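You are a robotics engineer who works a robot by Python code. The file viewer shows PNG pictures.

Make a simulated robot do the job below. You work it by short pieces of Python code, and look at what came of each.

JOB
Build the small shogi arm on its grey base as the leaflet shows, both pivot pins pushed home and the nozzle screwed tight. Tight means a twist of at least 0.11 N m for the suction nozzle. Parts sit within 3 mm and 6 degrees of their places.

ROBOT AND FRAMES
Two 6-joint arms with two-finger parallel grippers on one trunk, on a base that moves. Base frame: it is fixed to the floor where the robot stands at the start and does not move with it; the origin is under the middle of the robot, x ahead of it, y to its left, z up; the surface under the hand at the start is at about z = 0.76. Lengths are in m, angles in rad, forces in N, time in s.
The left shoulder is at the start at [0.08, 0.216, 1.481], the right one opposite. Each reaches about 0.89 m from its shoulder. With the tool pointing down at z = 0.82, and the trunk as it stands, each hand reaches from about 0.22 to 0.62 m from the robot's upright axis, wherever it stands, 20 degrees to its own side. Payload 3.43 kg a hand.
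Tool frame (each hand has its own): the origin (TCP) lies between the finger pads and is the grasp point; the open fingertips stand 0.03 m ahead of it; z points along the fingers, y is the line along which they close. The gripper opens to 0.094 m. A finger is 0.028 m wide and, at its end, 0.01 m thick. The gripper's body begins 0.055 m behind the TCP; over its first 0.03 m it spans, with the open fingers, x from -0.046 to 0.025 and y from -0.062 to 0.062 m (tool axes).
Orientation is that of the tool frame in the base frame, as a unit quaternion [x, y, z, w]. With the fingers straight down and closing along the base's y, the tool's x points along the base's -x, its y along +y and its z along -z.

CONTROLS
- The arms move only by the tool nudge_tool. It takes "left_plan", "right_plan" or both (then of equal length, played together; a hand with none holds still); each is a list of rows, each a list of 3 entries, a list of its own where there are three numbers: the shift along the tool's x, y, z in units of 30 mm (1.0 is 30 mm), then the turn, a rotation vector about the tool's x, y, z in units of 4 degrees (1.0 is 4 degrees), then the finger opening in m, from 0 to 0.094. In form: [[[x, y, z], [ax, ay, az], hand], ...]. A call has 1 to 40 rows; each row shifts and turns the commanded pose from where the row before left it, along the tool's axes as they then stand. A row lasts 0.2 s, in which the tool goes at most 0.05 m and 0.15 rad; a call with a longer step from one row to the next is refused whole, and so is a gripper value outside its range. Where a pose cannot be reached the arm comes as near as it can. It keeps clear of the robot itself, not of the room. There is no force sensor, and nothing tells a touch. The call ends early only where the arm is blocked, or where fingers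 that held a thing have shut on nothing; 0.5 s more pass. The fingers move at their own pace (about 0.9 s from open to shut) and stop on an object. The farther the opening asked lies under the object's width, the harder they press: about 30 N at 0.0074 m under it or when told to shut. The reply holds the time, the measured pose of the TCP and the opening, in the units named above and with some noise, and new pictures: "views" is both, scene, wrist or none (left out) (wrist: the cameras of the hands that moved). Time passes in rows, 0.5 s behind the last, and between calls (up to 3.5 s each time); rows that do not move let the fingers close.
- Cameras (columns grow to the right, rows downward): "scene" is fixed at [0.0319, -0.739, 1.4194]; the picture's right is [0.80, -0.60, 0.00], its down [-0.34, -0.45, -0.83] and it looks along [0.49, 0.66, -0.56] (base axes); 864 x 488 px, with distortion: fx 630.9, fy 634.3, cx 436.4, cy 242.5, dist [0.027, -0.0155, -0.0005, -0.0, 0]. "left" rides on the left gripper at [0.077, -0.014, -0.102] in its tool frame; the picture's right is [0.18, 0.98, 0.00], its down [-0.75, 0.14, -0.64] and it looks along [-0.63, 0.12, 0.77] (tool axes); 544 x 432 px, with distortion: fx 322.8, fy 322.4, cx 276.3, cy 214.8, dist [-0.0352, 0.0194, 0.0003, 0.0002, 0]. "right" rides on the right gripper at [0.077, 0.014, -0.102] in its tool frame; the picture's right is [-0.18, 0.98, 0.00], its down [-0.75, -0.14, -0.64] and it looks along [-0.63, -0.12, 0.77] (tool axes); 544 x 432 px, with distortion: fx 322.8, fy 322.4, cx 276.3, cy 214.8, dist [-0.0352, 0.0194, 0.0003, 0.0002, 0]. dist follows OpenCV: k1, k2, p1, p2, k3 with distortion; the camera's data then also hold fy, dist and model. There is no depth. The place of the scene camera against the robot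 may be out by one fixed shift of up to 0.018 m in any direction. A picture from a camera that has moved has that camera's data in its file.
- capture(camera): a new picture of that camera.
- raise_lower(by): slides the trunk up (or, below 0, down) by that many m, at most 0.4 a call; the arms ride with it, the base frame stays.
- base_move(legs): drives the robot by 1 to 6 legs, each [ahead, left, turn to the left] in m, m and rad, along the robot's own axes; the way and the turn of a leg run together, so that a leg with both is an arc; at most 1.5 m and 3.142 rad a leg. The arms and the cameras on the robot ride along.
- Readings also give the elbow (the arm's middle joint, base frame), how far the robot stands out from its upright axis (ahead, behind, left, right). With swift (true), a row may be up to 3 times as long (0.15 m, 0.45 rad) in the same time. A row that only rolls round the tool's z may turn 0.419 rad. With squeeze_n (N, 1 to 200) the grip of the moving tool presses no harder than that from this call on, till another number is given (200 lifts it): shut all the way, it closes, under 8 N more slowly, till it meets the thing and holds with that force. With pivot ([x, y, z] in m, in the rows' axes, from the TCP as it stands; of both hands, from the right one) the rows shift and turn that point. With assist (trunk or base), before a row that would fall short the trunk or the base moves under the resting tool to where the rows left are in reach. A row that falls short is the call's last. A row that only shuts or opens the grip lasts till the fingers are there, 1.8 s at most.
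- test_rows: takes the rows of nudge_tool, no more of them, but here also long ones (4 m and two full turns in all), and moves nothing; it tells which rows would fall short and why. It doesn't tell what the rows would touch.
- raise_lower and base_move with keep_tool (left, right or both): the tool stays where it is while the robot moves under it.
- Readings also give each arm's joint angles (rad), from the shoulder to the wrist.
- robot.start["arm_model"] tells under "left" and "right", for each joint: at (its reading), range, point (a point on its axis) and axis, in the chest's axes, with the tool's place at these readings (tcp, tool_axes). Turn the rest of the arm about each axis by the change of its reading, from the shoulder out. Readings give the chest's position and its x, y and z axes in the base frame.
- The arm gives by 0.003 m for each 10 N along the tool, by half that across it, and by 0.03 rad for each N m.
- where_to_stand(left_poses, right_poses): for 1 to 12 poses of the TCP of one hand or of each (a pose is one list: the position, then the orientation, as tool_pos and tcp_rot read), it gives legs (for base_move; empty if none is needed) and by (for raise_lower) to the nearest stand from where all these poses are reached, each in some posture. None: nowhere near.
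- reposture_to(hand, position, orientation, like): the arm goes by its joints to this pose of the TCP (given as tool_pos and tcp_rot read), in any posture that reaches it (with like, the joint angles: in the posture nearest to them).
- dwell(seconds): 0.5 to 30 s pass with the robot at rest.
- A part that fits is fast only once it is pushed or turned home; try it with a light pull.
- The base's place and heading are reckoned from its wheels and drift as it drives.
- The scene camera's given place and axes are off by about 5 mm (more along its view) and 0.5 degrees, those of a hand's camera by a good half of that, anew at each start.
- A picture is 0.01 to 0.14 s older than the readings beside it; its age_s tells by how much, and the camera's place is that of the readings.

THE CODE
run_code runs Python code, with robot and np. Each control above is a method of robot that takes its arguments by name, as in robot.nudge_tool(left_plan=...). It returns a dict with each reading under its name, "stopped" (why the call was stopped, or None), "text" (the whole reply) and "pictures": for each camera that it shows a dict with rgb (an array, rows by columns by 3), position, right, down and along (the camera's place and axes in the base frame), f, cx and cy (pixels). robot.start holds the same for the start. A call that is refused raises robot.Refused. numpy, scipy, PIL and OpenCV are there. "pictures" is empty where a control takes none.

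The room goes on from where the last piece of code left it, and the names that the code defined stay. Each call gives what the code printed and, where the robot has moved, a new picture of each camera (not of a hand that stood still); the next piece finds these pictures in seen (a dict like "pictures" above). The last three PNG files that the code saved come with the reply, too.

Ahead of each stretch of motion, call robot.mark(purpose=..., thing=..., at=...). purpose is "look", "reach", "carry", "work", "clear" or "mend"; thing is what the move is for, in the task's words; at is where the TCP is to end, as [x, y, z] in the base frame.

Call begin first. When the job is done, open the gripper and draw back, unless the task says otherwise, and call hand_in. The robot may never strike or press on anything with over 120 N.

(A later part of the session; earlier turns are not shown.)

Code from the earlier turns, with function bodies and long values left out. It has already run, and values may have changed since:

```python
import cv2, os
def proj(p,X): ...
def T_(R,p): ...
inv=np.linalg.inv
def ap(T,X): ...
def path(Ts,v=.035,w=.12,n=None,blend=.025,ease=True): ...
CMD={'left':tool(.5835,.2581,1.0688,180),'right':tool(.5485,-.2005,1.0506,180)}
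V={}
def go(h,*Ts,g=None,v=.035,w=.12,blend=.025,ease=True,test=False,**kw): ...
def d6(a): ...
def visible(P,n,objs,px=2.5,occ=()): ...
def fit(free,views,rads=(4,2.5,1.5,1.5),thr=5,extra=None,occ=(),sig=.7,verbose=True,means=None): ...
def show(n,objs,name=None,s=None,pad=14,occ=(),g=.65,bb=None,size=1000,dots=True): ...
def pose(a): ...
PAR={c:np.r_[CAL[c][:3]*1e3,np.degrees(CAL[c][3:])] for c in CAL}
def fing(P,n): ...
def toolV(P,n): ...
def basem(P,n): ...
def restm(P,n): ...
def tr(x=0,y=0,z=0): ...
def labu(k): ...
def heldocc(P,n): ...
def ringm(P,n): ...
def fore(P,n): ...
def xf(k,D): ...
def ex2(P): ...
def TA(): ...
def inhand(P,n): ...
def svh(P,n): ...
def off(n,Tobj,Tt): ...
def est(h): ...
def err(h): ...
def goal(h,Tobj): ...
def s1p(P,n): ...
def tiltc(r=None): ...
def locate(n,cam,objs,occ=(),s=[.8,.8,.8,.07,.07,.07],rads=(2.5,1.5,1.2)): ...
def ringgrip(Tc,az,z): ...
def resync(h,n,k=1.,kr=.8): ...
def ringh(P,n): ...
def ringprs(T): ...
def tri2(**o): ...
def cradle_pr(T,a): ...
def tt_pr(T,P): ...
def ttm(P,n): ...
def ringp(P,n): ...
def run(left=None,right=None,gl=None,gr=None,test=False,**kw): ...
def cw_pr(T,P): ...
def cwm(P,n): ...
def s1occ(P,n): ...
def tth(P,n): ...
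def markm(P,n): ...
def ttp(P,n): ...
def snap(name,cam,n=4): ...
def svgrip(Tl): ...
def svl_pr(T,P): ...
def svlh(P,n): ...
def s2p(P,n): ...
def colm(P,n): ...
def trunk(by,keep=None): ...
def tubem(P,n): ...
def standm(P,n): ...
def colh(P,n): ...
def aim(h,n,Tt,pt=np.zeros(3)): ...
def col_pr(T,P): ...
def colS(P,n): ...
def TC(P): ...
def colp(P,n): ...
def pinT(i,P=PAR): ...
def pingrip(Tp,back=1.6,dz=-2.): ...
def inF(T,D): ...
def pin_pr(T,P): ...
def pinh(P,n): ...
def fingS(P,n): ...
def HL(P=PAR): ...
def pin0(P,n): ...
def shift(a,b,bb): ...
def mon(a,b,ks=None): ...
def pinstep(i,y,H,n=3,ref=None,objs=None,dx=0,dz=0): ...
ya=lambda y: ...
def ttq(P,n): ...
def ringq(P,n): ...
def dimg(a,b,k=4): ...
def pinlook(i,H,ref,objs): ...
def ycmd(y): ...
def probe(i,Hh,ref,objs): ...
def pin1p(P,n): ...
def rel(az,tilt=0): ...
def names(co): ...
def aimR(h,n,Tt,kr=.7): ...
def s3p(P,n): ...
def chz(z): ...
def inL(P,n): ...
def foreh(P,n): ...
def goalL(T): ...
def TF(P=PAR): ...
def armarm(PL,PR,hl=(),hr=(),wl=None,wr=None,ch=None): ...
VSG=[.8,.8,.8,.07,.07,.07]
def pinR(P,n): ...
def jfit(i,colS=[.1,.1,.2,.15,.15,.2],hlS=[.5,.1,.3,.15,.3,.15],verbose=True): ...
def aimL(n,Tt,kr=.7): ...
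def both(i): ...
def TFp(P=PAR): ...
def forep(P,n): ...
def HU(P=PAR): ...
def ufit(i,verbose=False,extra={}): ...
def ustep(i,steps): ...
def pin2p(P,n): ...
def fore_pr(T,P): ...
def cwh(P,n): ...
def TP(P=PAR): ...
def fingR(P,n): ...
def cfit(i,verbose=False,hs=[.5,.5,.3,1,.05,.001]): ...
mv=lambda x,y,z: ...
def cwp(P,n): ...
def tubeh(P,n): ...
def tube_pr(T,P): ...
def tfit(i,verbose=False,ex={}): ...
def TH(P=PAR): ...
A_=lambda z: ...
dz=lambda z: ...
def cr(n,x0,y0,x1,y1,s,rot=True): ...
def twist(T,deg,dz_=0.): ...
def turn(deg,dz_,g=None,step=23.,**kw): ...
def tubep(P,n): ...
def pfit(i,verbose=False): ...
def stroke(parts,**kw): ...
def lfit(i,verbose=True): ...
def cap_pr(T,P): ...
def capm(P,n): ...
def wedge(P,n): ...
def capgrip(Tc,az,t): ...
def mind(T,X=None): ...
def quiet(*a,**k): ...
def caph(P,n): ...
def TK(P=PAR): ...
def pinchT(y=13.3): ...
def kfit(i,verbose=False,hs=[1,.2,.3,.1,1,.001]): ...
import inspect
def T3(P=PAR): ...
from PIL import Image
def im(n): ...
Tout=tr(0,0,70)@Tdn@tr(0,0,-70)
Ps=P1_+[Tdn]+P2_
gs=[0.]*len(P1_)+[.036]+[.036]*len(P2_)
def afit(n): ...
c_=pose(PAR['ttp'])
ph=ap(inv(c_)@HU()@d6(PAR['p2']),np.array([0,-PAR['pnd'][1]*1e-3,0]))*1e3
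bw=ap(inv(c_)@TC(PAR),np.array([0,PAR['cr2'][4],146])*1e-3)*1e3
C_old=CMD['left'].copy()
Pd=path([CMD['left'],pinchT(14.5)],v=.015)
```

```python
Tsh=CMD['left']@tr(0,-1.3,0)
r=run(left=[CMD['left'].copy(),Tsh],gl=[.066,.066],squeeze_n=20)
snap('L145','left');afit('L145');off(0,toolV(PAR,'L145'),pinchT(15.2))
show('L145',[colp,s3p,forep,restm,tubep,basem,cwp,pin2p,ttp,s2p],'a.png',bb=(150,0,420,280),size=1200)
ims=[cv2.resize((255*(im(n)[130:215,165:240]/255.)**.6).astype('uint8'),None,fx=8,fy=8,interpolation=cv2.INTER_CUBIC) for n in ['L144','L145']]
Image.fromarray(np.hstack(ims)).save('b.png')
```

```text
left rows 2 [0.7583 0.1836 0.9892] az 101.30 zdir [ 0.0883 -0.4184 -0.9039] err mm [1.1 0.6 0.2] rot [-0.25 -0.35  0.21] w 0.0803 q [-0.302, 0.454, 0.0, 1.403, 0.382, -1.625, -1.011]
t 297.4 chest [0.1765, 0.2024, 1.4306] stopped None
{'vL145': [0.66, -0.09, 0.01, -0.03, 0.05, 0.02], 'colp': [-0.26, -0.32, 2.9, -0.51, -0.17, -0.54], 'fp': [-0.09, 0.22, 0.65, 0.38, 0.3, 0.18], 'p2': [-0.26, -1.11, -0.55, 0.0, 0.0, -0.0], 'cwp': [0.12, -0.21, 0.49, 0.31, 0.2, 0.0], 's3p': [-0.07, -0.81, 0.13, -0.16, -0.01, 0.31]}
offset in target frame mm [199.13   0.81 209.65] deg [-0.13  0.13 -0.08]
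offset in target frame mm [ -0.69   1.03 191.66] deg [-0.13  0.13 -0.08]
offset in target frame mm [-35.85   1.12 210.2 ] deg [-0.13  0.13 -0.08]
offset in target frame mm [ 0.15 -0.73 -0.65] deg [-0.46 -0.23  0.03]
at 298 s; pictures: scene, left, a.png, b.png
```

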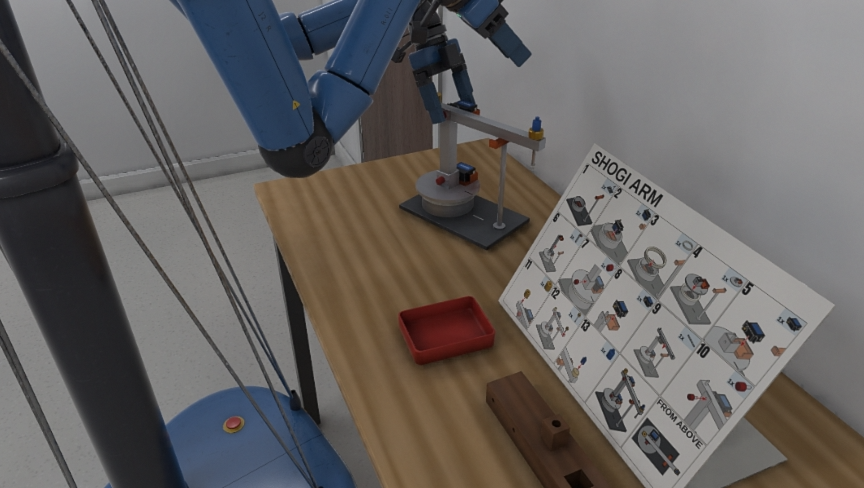

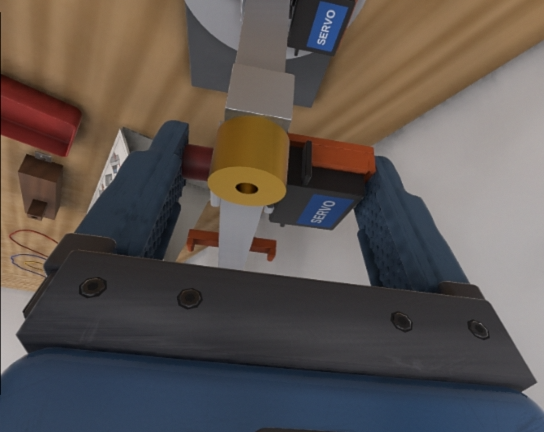

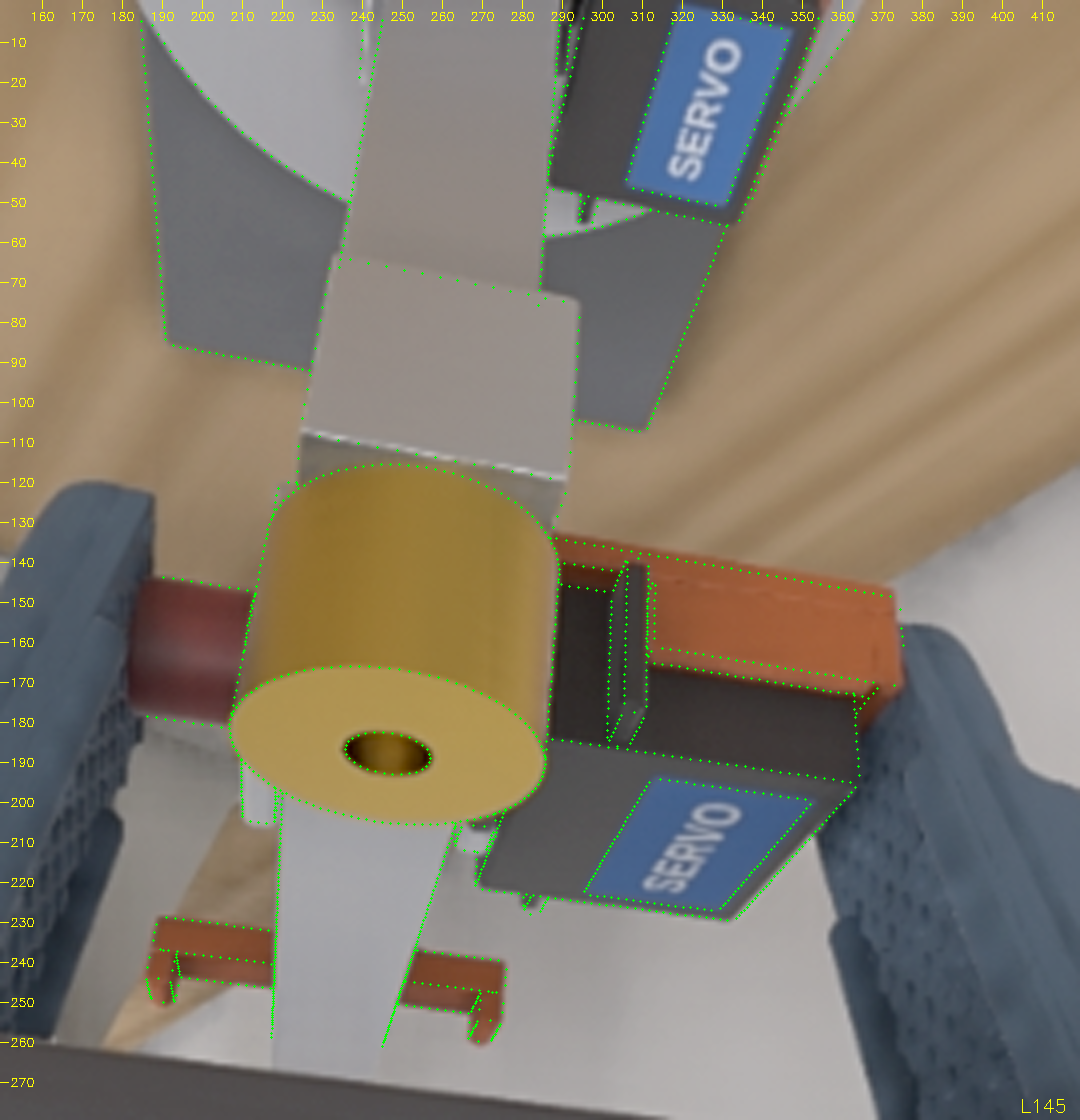

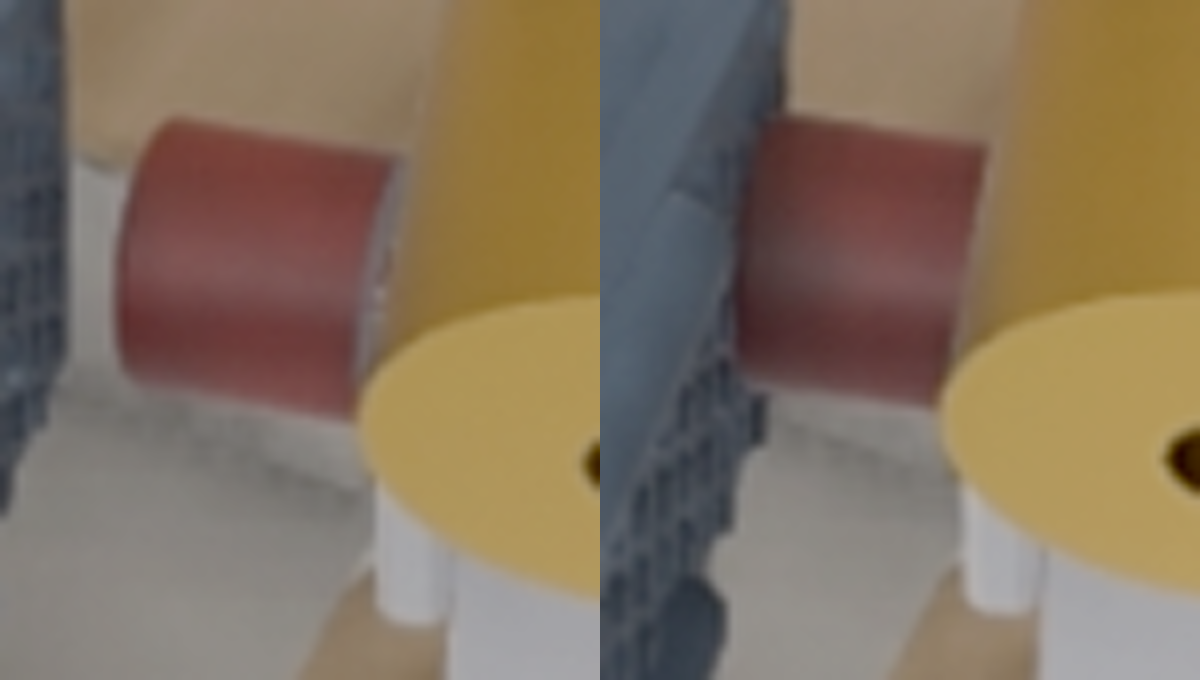

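```python
Tsh=CMD['left']@tr(0,-.7,0)
Tup=tr(0,0,52)@Tsh
Pu=path([Tsh,Tup],v=.018)
robot.mark(purpose='clear',thing='upper pivot pin',at=[float(x) for x in Tup[:3,3]])
r=run(left=[Tsh,Tsh]+Pu,gl=[.066,.094]+[.094]*len(Pu))
snap('L146','left')
fit({'vL146':VSG},{'L146':[restm,basem,ttp,s2p,forep,colp]},occ=[fing,s3p,cwp,pin2p,tubep],rads=(6,4,3),verbose=False)
afit('L146')
show('L146',[colp,s3p,forep,restm,tubep,basem,cwp,pin2p,ttp,s2p],'a.png',bb=(170,0,400,280),size=1100)
ims=[cv2.resize((255*(im(n)[50:130,195:260]/255.)**.6).astype('uint8'),None,fx=10,fy=10,interpolation=cv2.INTER_CUBIC) for n in ['L143','L146']]
Image.fromarray(np.hstack(ims)).save('b.png')
```

```text
left rows 7 [0.7581 0.1822 1.041 ] az 101.17 zdir [ 0.0833 -0.4125 -0.9072] err mm [ 1.6 -0.7  0. ] rot [ 0.14 -0.09  0.08] w 0.0938 q [-0.307, 0.49, 0.0, 1.51, 0.386, -1.765, -0.951]
t 300.1 chest [0.1762, 0.2023, 1.4306] stopped None
{'vL146': [0.19, -0.12, -0.22, 0.0, -0.01, 0.02], 'colp': [-0.26, -0.32, 2.89, -0.33, -0.14, -0.19], 'fp': [-0.16, 0.21, 0.59, 0.19, 0.24, 0.04], 'p2': [-0.24, -0.75, -0.47, 0.0, 0.0, -0.0], 'cwp': [0.15, -0.25, 0.46, 0.14, 0.16, 0.0], 's3p': [0.07, -0.93, 0.17, 0.04, 0.13, 0.14]}
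offset in target frame mm [199.12   1.09 209.72] deg [-0.13  0.1   0.14]
offset in target frame mm [ -0.69   0.56 191.61] deg [-0.13  0.1   0.14]
offset in target frame mm [-35.86   0.52 210.12] deg [-0.13  0.1   0.14]
at 300 s; pictures: scene, left, a.png, b.png
```

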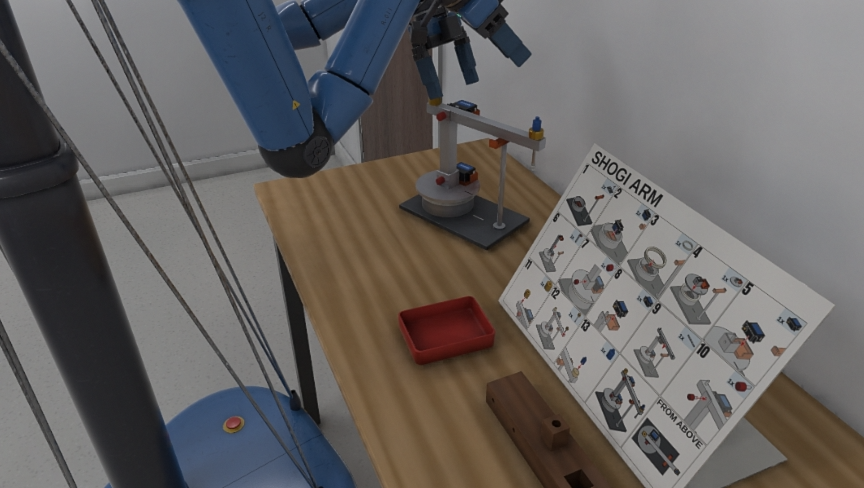

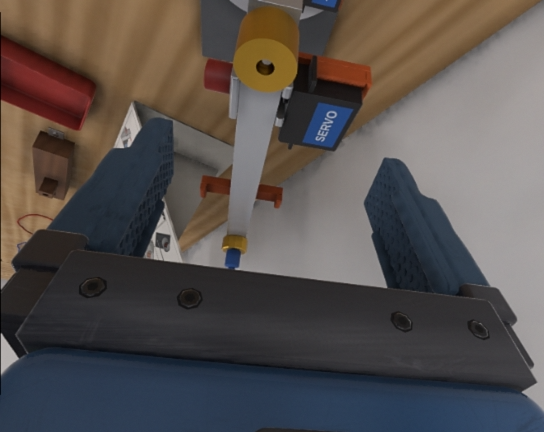

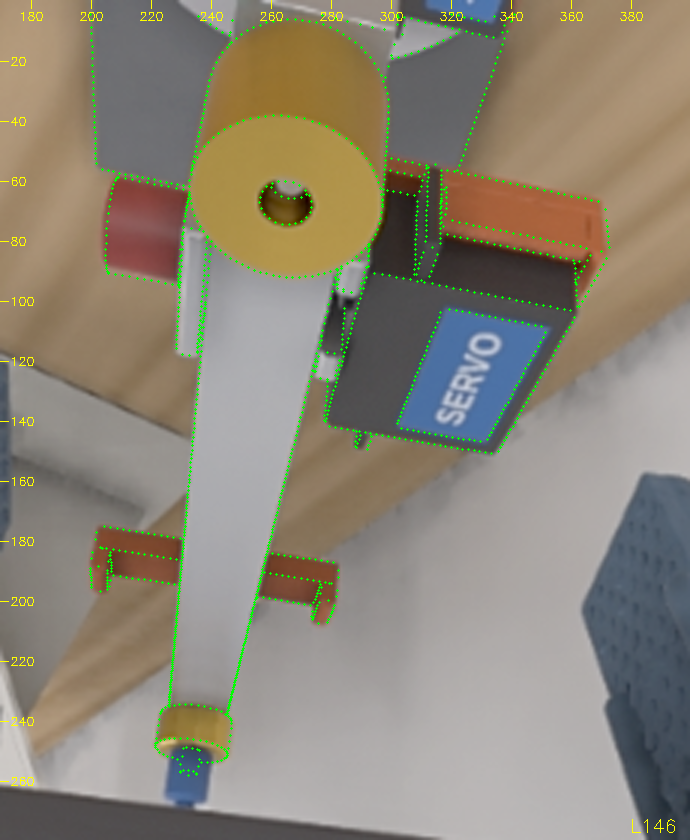

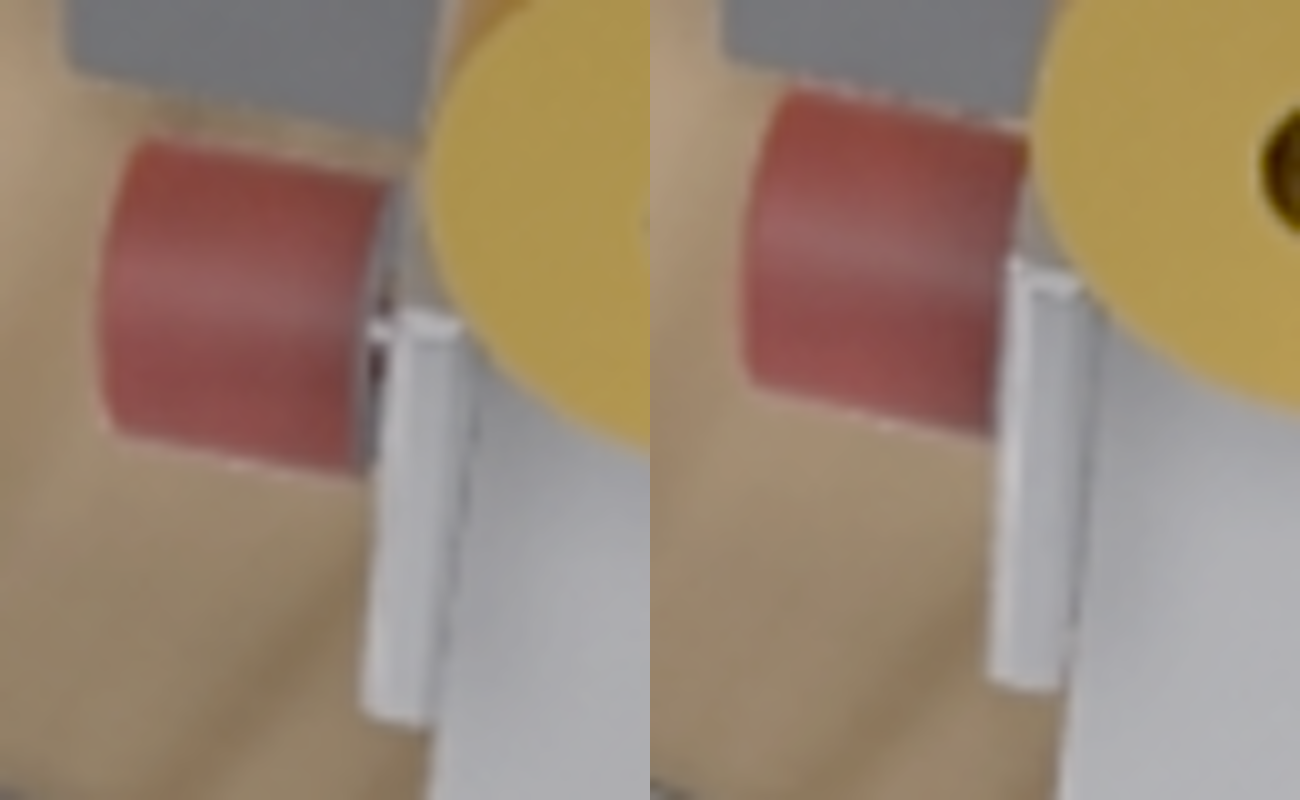

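```python
Trest=V['L134']['cmd']['left'].copy();print(Trest[:3,3],V['L103']['cmd']['left'][:3,3])
Tmid=tr(0,0,12)@T_(Trest[:3,:3],.65*CMD['left'][:3,3]+.35*Trest[:3,3])
Pc=path([CMD['left'],Tmid,Trest],v=.035)
print(quiet('left',Pc,w=.094,lim=.06))
tx=run(left=Pc,test=True)
```

```text
[0.7044 0.3349 1.0489] [0.7044 0.3349 1.0489]
clear: {'fing-cw': ((30.3), 0), 'fing-s3': ((32.7), 0), 'fing-col': ((35.9), 0), 'fing-p2': ((37.6), 0), 'fing-fore': ((40.2), 0)} | 0.0000 qmin [-0.29  0.31  1.54  0.4  -2.   -1.16] qmax [ 0.    0.48  1.83  0.48 -1.79 -0.96] last [ 0.    0.31  1.83  0.48 -2.   -1.16]
every row is in reach
at 300 s; pictures: scene
```

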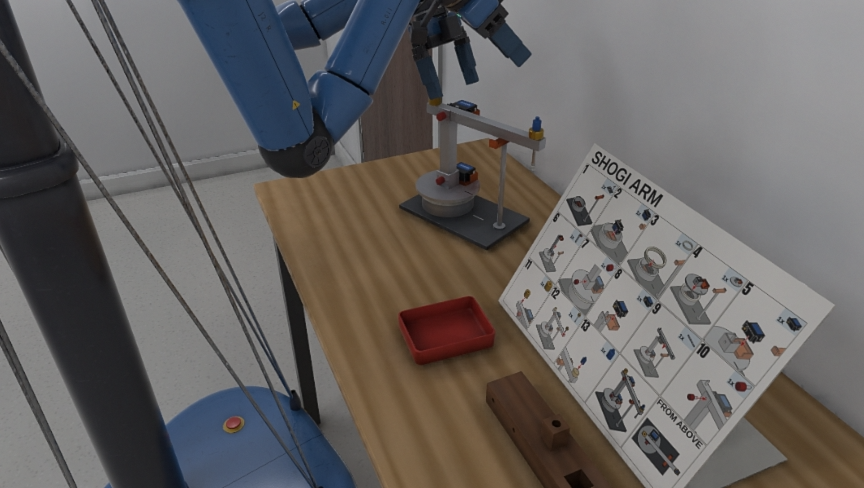

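```python
robot.mark(purpose='clear',thing='shogi arm',at=[float(x) for x in Trest[:3,3]])
r=run(left=Pc,gl=.094)
snap('L147','left',4);snap('S147','scene',4)
fit({'vL147':VSG},{'L147':[basem,ttp,s2p,colp,s3p,forep,restm,cwp]},occ=[fing,pin2p,pin1p],rads=(6,4,3,2),verbose=False)
for _ in range(2): fit({'vL147':VSG,'colp':[.03,.03,.03,.2,.1,.2],'fp':[.05,.1,.03,.1,.05,.2],'cwp':[.2,.3,.3,.2,.2,.001],'p2':[.1,2,.1,.01,.01,.01],'p1':[.1,2,.1,.01,.01,.01],'s2p':[.3,.3,.3,.3,.3,.3]},{'L147':[basem,ttp,s2p,colp,s3p,forep,restm,cwp,pin2p,pin1p]},occ=[fing],rads=(3,2,1.5,1.2),verbose=False)
print({k:PAR[k].round(2).tolist() for k in ['vL147','colp','fp','p1','p2','cwp','s3p','s2p']})
off(0,TH(),TA());off(0,TFp(),TA())
show('L147',[basem,ttp,s2p,colp,s3p,forep,restm,cwp,pin2p,pin1p],'a.png',size=1200)
```

```text
left rows 7 [0.7049 0.3356 1.049 ] az 100.73 zdir [ 0.0792 -0.4154 -0.9062] err mm [0.5 0.7 0.1] rot [-0.04  0.05  0.1 ] w 0.0938 q [0.0, 0.304, 0.0, 1.831, 0.475, -2.002, -1.155]
t 302.0 chest [0.1763, 0.2024, 1.4306] stopped None
{'vL147': [0.11, -0.32, -0.19, -0.02, 0.06, 0.01], 'colp': [-0.27, -0.31, 2.89, -0.24, -0.12, -0.29], 'fp': [-0.16, 0.34, 0.59, 0.21, 0.26, 0.18], 'p1': [-0.05, -1.67, -0.34, 0.0, -0.0, -0.0], 'p2': [-0.25, -0.91, -0.49, 0.0, 0.0, -0.0], 'cwp': [0.15, -0.05, 0.43, 0.2, 0.17, 0.0], 's3p': [0.07, -0.93, 0.17, 0.04, 0.13, 0.14], 's2p': [-0.07, -0.13, 0.23, 0.02, -0.1, -0.21]}
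offset in target frame mm [199.16   1.12 209.57] deg [-0.03  0.14  0.18]
offset in target frame mm [ -0.66   0.48 191.6 ] deg [-0.03  0.14  0.18]
at 302 s; pictures: scene, left, a.png
```

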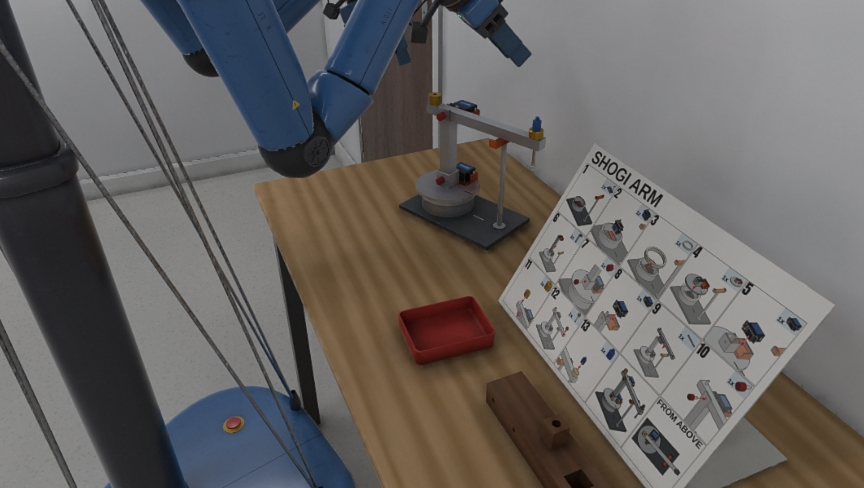

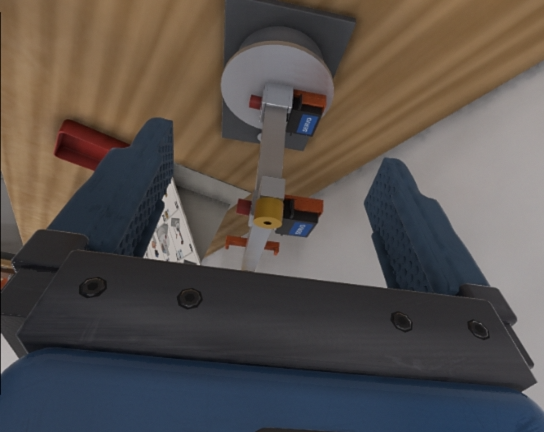

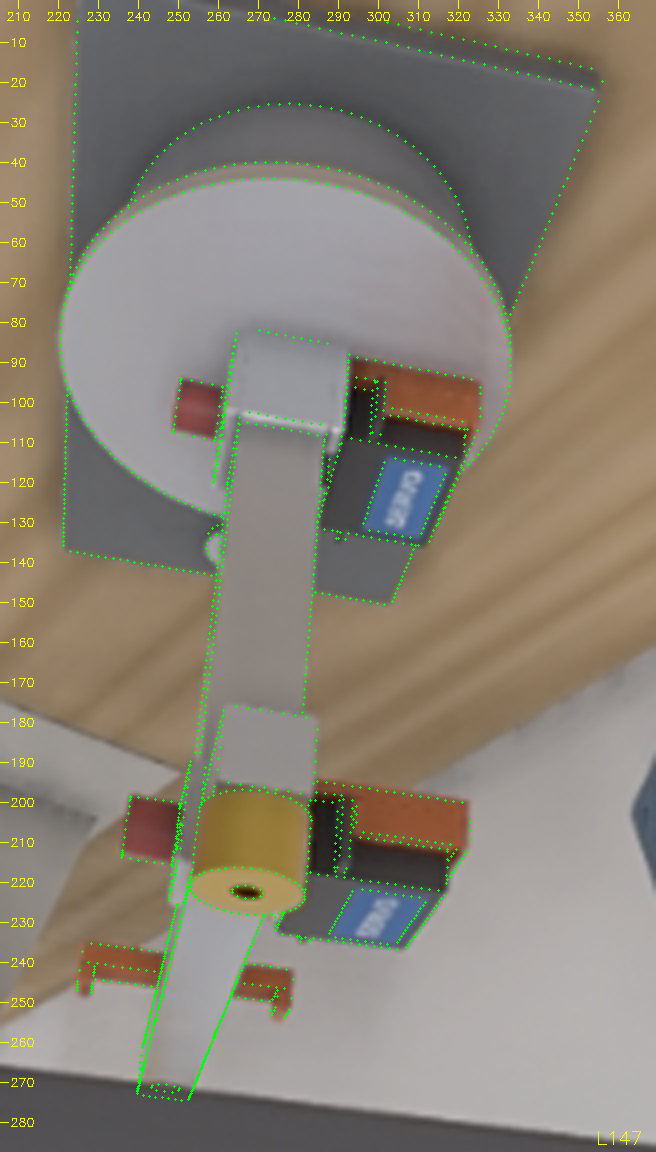

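```python
print([k for k in V])
ims=[]
for n in ['L103','L121','L134','L147']:
    ims.append(cv2.resize((255*(im(n)[82:122,240:275]/255.)**.7).astype('uint8'),None,fx=12,fy=12,interpolation=cv2.INTER_CUBIC))
Image.fromarray(np.hstack(ims)).save('a.png')
for n in ['L121','L134','L147']:
    print(n,'pin',shift('L103',n,(243,90,256,113)),'socket/cradle',shift('L103',n,(285,85,328,138)),'disc',shift('L103',n,(216,60,240,120)))
```

```text
['S0', 'L0', 'R0', 'R1', 'S1', 'R2', 'S2', 'R3', 'S3', 'R4', 'S4', 'R5', 'S5', 'R6', 'S6', 'R7', 'S7', 'R8', 'S8', 'R9', 'S9', 'R10', 'S10', 'R11', 'R12', 'S12', 'R13', 'S13', 'R14', 'L14', 'S14', 'R15', 'L15', 'S15', 'R16', 'S16', 'R17', 'R18', 'R19', 'R20', 'R21', 'R22', 'L22', 'S22', 'L23', 'L24', 'L25', 'L26', 'L27', 'S27', 'L28', 'L29', 'L30', 'S30', 'L31', 'L32', 'S32', 'L33', 'L34', 'R34', 'L35', 'L36', 'L37', 'L38', 'L39', 'L40', 'S40', 'R40', 'R41', 'R42', 'R43', 'R44', 'R45', 'S45', 'R46', 'R47', 'R48', 'S48', 'R49', 'R50', 'S50', 'R51', 'R52', 'S52', 'R53', 'S53', 'L53', 'R54', 'S54', 'R55', 'S55', 'R56', 'S56', 'R57', 'S57', 'R58', 'S58', 'R59', 'S59', 'R60', 'S60', 'R61', 'S61', 'R62', 'S62', 'R63', 'S63', 'R64', 'S64', 'R65', 'S65', 'R66', 'S66', 'R67', 'S67', 'R68', 'S68', 'R69', 'S69', 'R70', 'S70', 'R71', 'S71', 'R72', 'S72', 'R73', 'S73', 'R74', 'S74', 'R75', 'S75', 'R76', 'S76', 'R77', 'S77', 'R78', 'S78', 'R79', 'S79', 'R80', 'S80', 'R81', 'S81', 'R82', 'S82', 'R83', 'S83', 'R84', 'S84', 'R85', 'S85', 'R86', 'R87', 'R88', 'R89', 'S89', 'R90', 'S90', 'R91', 'R92', 'L92', 'R93', 'L93', 'S93', 'R94', 'L94', 'S94', 'R95', 'L96', 'R96', 'S96', 'L97', 'R97', 'S97', 'L98', 'R98', 'L99', 'R99', 'L100', 'R100', 'L101', 'R101', 'L102', 'R102', 'S102', 'L103', 'R103', 'S103', 'L104', 'R104', 'L105', 'R105', 'L106', 'R106', 'L107',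 'R107', 'L108', 'R108', 'L109', 'R109', 'S109', 'L110', 'R110', 'L111', 'R111', 'L112', 'R112', 'L113', 'R113', 'L114', 'R114', 'L115', 'R115', 'R116', 'R117', 'L118', 'R118', 'L119', 'R119', 'L120', 'R120', 'L121', 'R121', 'R122', 'R123', 'S123', 'R124', 'S124', 'R125', 'S125', 'R126', 'S126', 'R127', 'S127', 'R128', 'S128', 'R129', 'S129', 'R130', 'R131', 'S131', 'R132', 'R133', 'L133', 'L134', 'R134', 'R135', 'R136', 'L137', 'R137', 'S137', 'L138', 'R138', 'L139', 'R139', 'L140', 'R140', 'L141', 'R141', 'L142', 'R142', 'L143', 'R143', 'S143', 'L144', 'L145', 'L146', 'L147', 'S147']
L121 pin ([0.11999999731779099, -0.009999999776482582], 1.0) socket/cradle ([0.23000000417232513, -0.05000000074505806], 0.999) disc ([0.17000000178813934, 0.03999999910593033], 0.999)
L134 pin ([-0.10000000149011612, -0.30000001192092896], 0.999) socket/cradle ([0.28999999165534973, -0.10999999940395355], 0.996) disc ([0.14000000059604645, -0.09000000357627869], 0.999)
L147 pin ([0.49000000953674316, -0.2199999988079071], 0.999) socket/cradle ([0.6899999976158142, -0.029999999329447746], 0.998) disc ([0.7099999785423279, -0.18000000715255737], 0.998)
at 302 s; pictures: a.png
```

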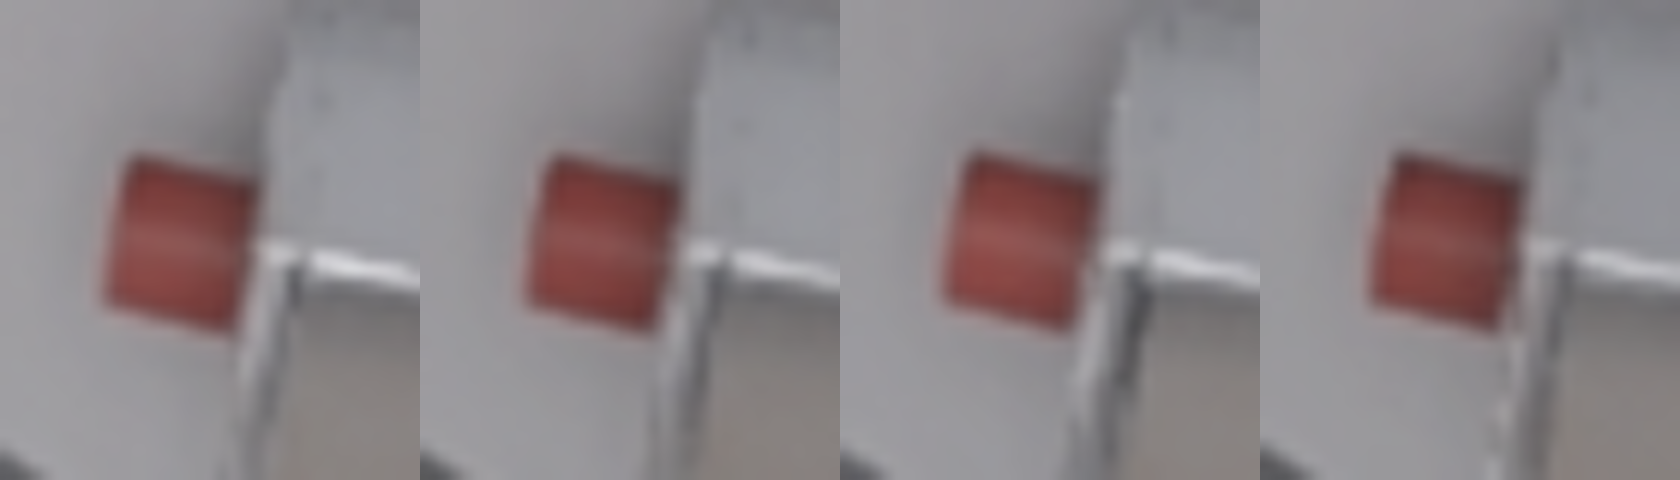

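```python
from PIL import ImageDraw
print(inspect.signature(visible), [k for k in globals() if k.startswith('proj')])
Xp=ap(HL()@d6(PAR['p1']),np.array([[0,-.003,0]]))
tiles=[]
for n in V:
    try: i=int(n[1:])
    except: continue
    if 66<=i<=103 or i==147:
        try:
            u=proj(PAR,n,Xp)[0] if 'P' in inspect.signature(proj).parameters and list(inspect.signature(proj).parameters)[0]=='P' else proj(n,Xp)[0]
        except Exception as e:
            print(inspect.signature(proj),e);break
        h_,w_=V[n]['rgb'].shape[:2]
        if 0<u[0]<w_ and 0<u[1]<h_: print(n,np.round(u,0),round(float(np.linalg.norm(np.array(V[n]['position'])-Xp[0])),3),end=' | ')
```

```text
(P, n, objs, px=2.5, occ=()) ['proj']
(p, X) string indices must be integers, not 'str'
at 302 s; pictures: none, as the robot has not moved
```

```python
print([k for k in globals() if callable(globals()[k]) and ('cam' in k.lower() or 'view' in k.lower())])
for n in V:
    i=int(n[1:])
    if 62<=i<=103 or i==147:
        u=proj(V[n],Xp)[0];h_,w_=V[n]['rgb'].shape[:2]
        if 0<u[0]<w_ and 0<u[1]<h_: print(n,np.round(u,0),round(float(np.linalg.norm(np.array(V[n]['position'])-Xp[0])),3),end=' | ')
```

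```text
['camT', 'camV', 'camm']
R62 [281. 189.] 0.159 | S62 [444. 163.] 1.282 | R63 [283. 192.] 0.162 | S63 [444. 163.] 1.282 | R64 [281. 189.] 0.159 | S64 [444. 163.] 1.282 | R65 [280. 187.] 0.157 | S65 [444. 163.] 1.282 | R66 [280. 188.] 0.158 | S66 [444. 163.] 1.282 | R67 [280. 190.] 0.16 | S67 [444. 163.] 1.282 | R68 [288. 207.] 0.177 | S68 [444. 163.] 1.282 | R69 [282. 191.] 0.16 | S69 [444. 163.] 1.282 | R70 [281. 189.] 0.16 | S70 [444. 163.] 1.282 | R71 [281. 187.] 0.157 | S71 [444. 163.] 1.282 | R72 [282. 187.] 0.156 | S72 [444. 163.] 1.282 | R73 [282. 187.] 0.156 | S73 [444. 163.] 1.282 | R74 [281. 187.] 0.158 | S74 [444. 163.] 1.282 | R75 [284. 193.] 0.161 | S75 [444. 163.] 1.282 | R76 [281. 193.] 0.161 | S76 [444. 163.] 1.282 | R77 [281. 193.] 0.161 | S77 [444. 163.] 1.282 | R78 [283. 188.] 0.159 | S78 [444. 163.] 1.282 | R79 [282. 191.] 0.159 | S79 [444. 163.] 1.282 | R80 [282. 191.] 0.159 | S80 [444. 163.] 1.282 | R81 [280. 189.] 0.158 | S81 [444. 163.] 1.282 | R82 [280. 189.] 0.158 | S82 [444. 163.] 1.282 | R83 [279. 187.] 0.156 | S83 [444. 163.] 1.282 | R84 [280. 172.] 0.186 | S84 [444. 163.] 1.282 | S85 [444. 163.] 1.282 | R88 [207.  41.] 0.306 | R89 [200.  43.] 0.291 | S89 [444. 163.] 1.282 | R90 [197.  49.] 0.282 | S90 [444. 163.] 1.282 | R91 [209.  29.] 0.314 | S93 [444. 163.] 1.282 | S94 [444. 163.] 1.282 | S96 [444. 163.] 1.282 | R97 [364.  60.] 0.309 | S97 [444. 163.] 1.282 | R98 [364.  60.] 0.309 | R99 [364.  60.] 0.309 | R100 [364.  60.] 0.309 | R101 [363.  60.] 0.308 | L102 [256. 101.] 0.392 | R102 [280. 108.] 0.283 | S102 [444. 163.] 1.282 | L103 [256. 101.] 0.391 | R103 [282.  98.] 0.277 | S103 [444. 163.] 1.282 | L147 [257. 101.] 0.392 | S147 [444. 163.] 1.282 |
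at 302 s; pictures: none, as the robot has not moved
```

```python
import copy
p1now=PAR['p1'].copy()
for n in ['R84','R88','R89','R90','R97','R100','R101','R102','R103','L102','L103','L121','L134','L147','S85','S90','S96','S103','S143','S147']:
    sv=copy.deepcopy(PAR)
    try:
        PAR['p1']=np.array([-.05,-1.3,-.33,0,0,0.])
        if n[0]!='S': fit({'v'+n:VSG},{n:[basem,ttp,s2p]},occ=[fing,colp,pin1p]+([forep,s3p] if int(n[1:])>92 else []),rads=(3,2,1.5),verbose=False)
        fit({'p1':[.1,3,.1,.001,.001,.001]},{n:[pin1p]},occ=[fing,ttp,colp] if n[0]!='S' else [ttp],rads=(2,1.5,1.2),verbose=False)
        print(n,PAR['p1'][:3].round(2),end=' | ')
    except Exception as e: print(n,'x',str(e)[:40],end=' | ')
    for k in list(PAR):
        if k in sv: PAR[k]=sv[k]
        else: del PAR[k]
print()
for n in ['S89','S90','S93','S94','S96','S97','S102','S103','S109','S131','S143','S147']:
    print(n,'pin',shift('S85',n,(432,173,444,188)),'ref',shift('S85',n,(455,160,480,188)),'ref2',shift('S85',n,(396,190,480,225)))
ims=[cv2.resize((255*(im(n)[165:195,428:460]/255.)**.7).astype('uint8'),None,fx=12,fy=12,interpolation=cv2.INTER_CUBIC) for n in ['S85','S90','S103','S147']]
Image.fromarray(np.hstack(ims)).save('a.png')
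show('R84',[pin1p,ttp],'b.png',bb=(240,130,340,215),size=1000)
```

```text
R84 [-0.08 -1.15 -0.34] | R88 [-0.03 -1.55 -0.33] | R89 [-0.02 -1.23 -0.33] | R90 [-0.01 -1.35 -0.32] | R97 [-0.09 -1.24 -0.32] | R100 [-0.12 -1.31 -0.32] | R101 [-0.09 -1.29 -0.32] | R102 [-0.1  -1.16 -0.33] | R103 [-0.08 -1.12 -0.33] | L102 [-0.06 -1.21 -0.34] | L103 [-0.06 -1.01 -0.34] | L121 [-0.06 -1.15 -0.34] | L134 [-0.06 -1.62 -0.34] | L147 [-0.06 -1.67 -0.34] | S85 [-0.04 -1.3  -0.34] | S90 [-0.04 -1.18 -0.34] | S96 [-0.05 -2.24 -0.33] | S103 [-0.04 -1.43 -0.34] | S143 [-0.04 -1.39 -0.34] | S147 [-0.04 -1.6  -0.34] | 
S89 pin ([0.019999999552965164, -0.05000000074505806], 1.0) ref ([0.029999999329447746, -0.019999999552965164], 1.0) ref2 ([-0.75, 0.6299999952316284], 0.801)
S90 pin ([0.019999999552965164, 0.009999999776482582], 0.999) ref ([0.029999999329447746, -0.019999999552965164], 0.999) ref2 ([-0.75, 0.6299999952316284], 0.801)
S93 pin ([-0.3199999928474426, 0.5699999928474426], 0.971) ref ([0.10999999940395355, -0.05000000074505806], 0.988) ref2 ([-1.8200000524520874, 1.4800000190734863], 0.775)
S94 pin ([-0.38999998569488525, 0.550000011920929], 0.971) ref ([0.07000000029802322, 0.05999999865889549], 0.948) ref2 ([-1.0499999523162842, 1.059999942779541], 0.78)
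S96 pin None ref ([2.2100000381469727, 4.5], 0.616) ref2 None
S97 pin ([0.029999999329447746, -0.009999999776482582], 0.997) ref ([0.009999999776482582, 0.17000000178813934], 0.919) ref2 ([-0.6899999976158142, 0.5899999737739563], 0.798)
S102 pin ([0.05000000074505806, -0.05999999865889549], 0.996) ref ([0.0, 0.1599999964237213], 0.918) ref2 ([-0.8100000023841858, 0.7400000095367432], 0.786)
S103 pin ([0.05999999865889549, -0.07999999821186066], 0.996) ref ([0.029999999329447746, 0.1599999964237213], 0.918) ref2 ([-0.7799999713897705, 0.75], 0.786)
S109 pin ([0.07000000029802322, -0.019999999552965164], 0.995) ref ([0.009999999776482582, 0.1599999964237213], 0.918) ref2 ([-0.8600000143051147, 0.6299999952316284], 0.8)
S131 pin ([0.019999999552965164, -0.05000000074505806], 0.995) ref ([-0.0, 0.14000000059604645], 0.925) ref2 ([-0.9200000166893005, 0.6800000071525574], 0.805)
S143 pin ([0.05999999865889549, 0.11999999731779099], 0.996) ref ([0.009999999776482582, 0.17000000178813934], 0.925) ref2 ([-0.7200000286102295, 0.6100000143051147], 0.798)
S147 pin ([0.05000000074505806, -0.05999999865889549], 0.994) ref ([-0.019999999552965164, 0.11999999731779099], 0.928) ref2 ([-0.9599999785423279, 0.7900000214576721], 0.791)
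at 302 s; pictures: a.png, b.png
```

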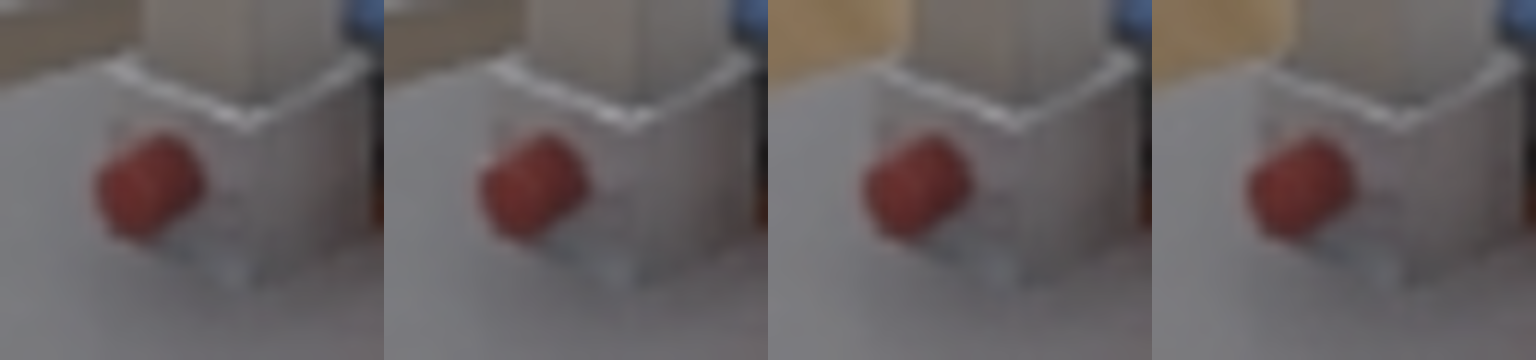

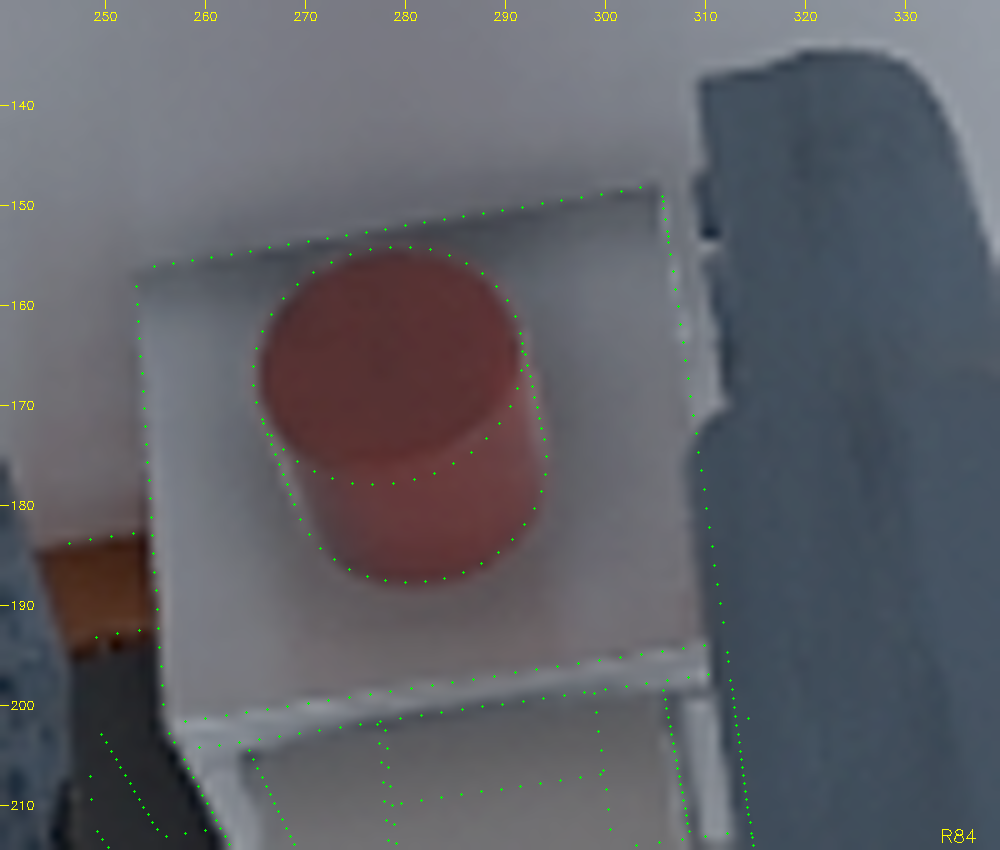

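```python
snap('S148','scene',8)
show('S148',[],'a.png',bb=(385,80,570,255),size=1100,dots=False)
src=np.float32([[595,145],[833,305],[676,520],[498,301]]);dst=np.float32([[0,0],[1500,0],[1500,1100],[0,1100]])
x=cv2.warpPerspective(im('S148').astype('float32'),cv2.getPerspectiveTransform(src,dst),(1500,1100),flags=cv2.INTER_CUBIC)
Image.fromarray((255*(x.clip(0,255)/200).clip(0,1)**.8).astype('uint8')).save('b.png')
print('drift since last picture',shift('S147','S148',(425,88,548,170)))
for h in ['left','right']: print(h,quiet(h,[CMD[h]],lim=.15))
```

```text
drift since last picture ([-0.0, 0.0], 1.0)
left clear: {'fing-cw': ((104.8), 0), 'fing-fore': ((108.3), 0), 'fing-s3': ((134.4), 0), 'fing-col': ((137.3), 0), 'fing-p2': ((148.4), 0)} | 0.0000 qmin [ 0.    0.31  1.83  0.47 -2.   -1.16] qmax [ 0.    0.31  1.83  0.47 -2.   -1.16] last [ 0.    0.31  1.83  0.47 -2.   -1.16]
right clear: {'fing-tube': ((127.9), 0), 'fing-fore': ((138.8), 0)} | 0.0000 qmin [-0.17  0.18  2.24 -0.36 -1.72  0.34] qmax [-0.17  0.18  2.24 -0.36 -1.72  0.34] last [-0.17  0.18  2.24 -0.36 -1.72  0.34]
at 302 s; pictures: a.png, b.png
```

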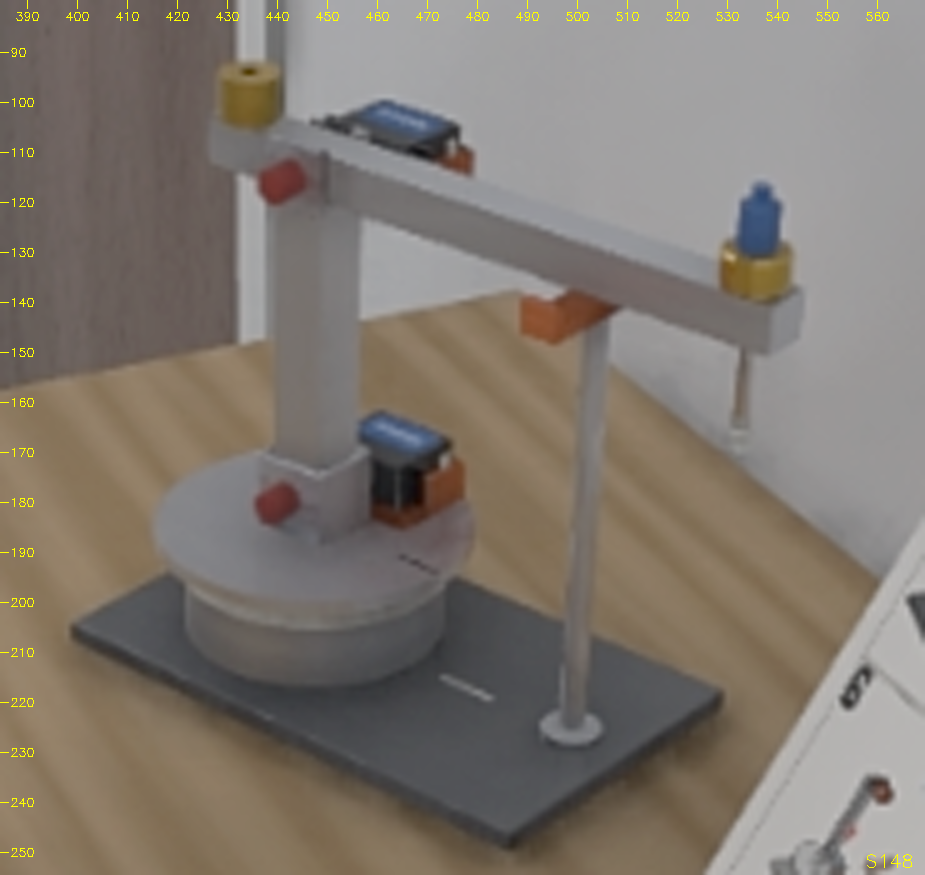

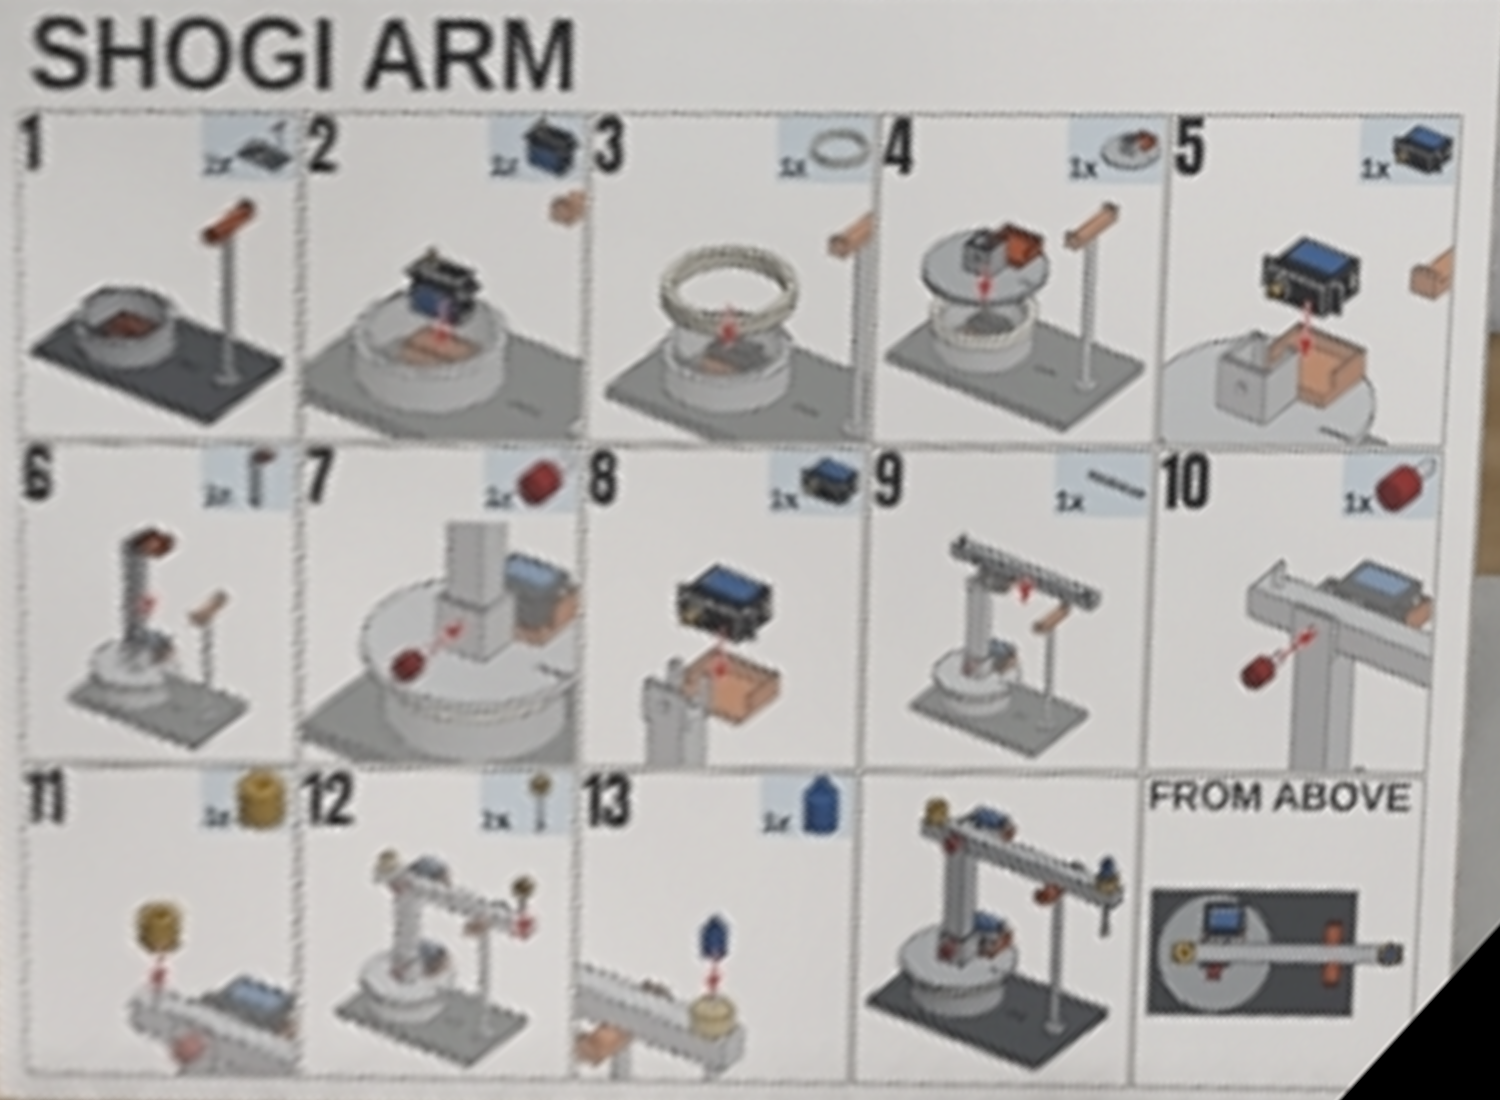

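Request:
hand_in()

```text
Handed in.
```

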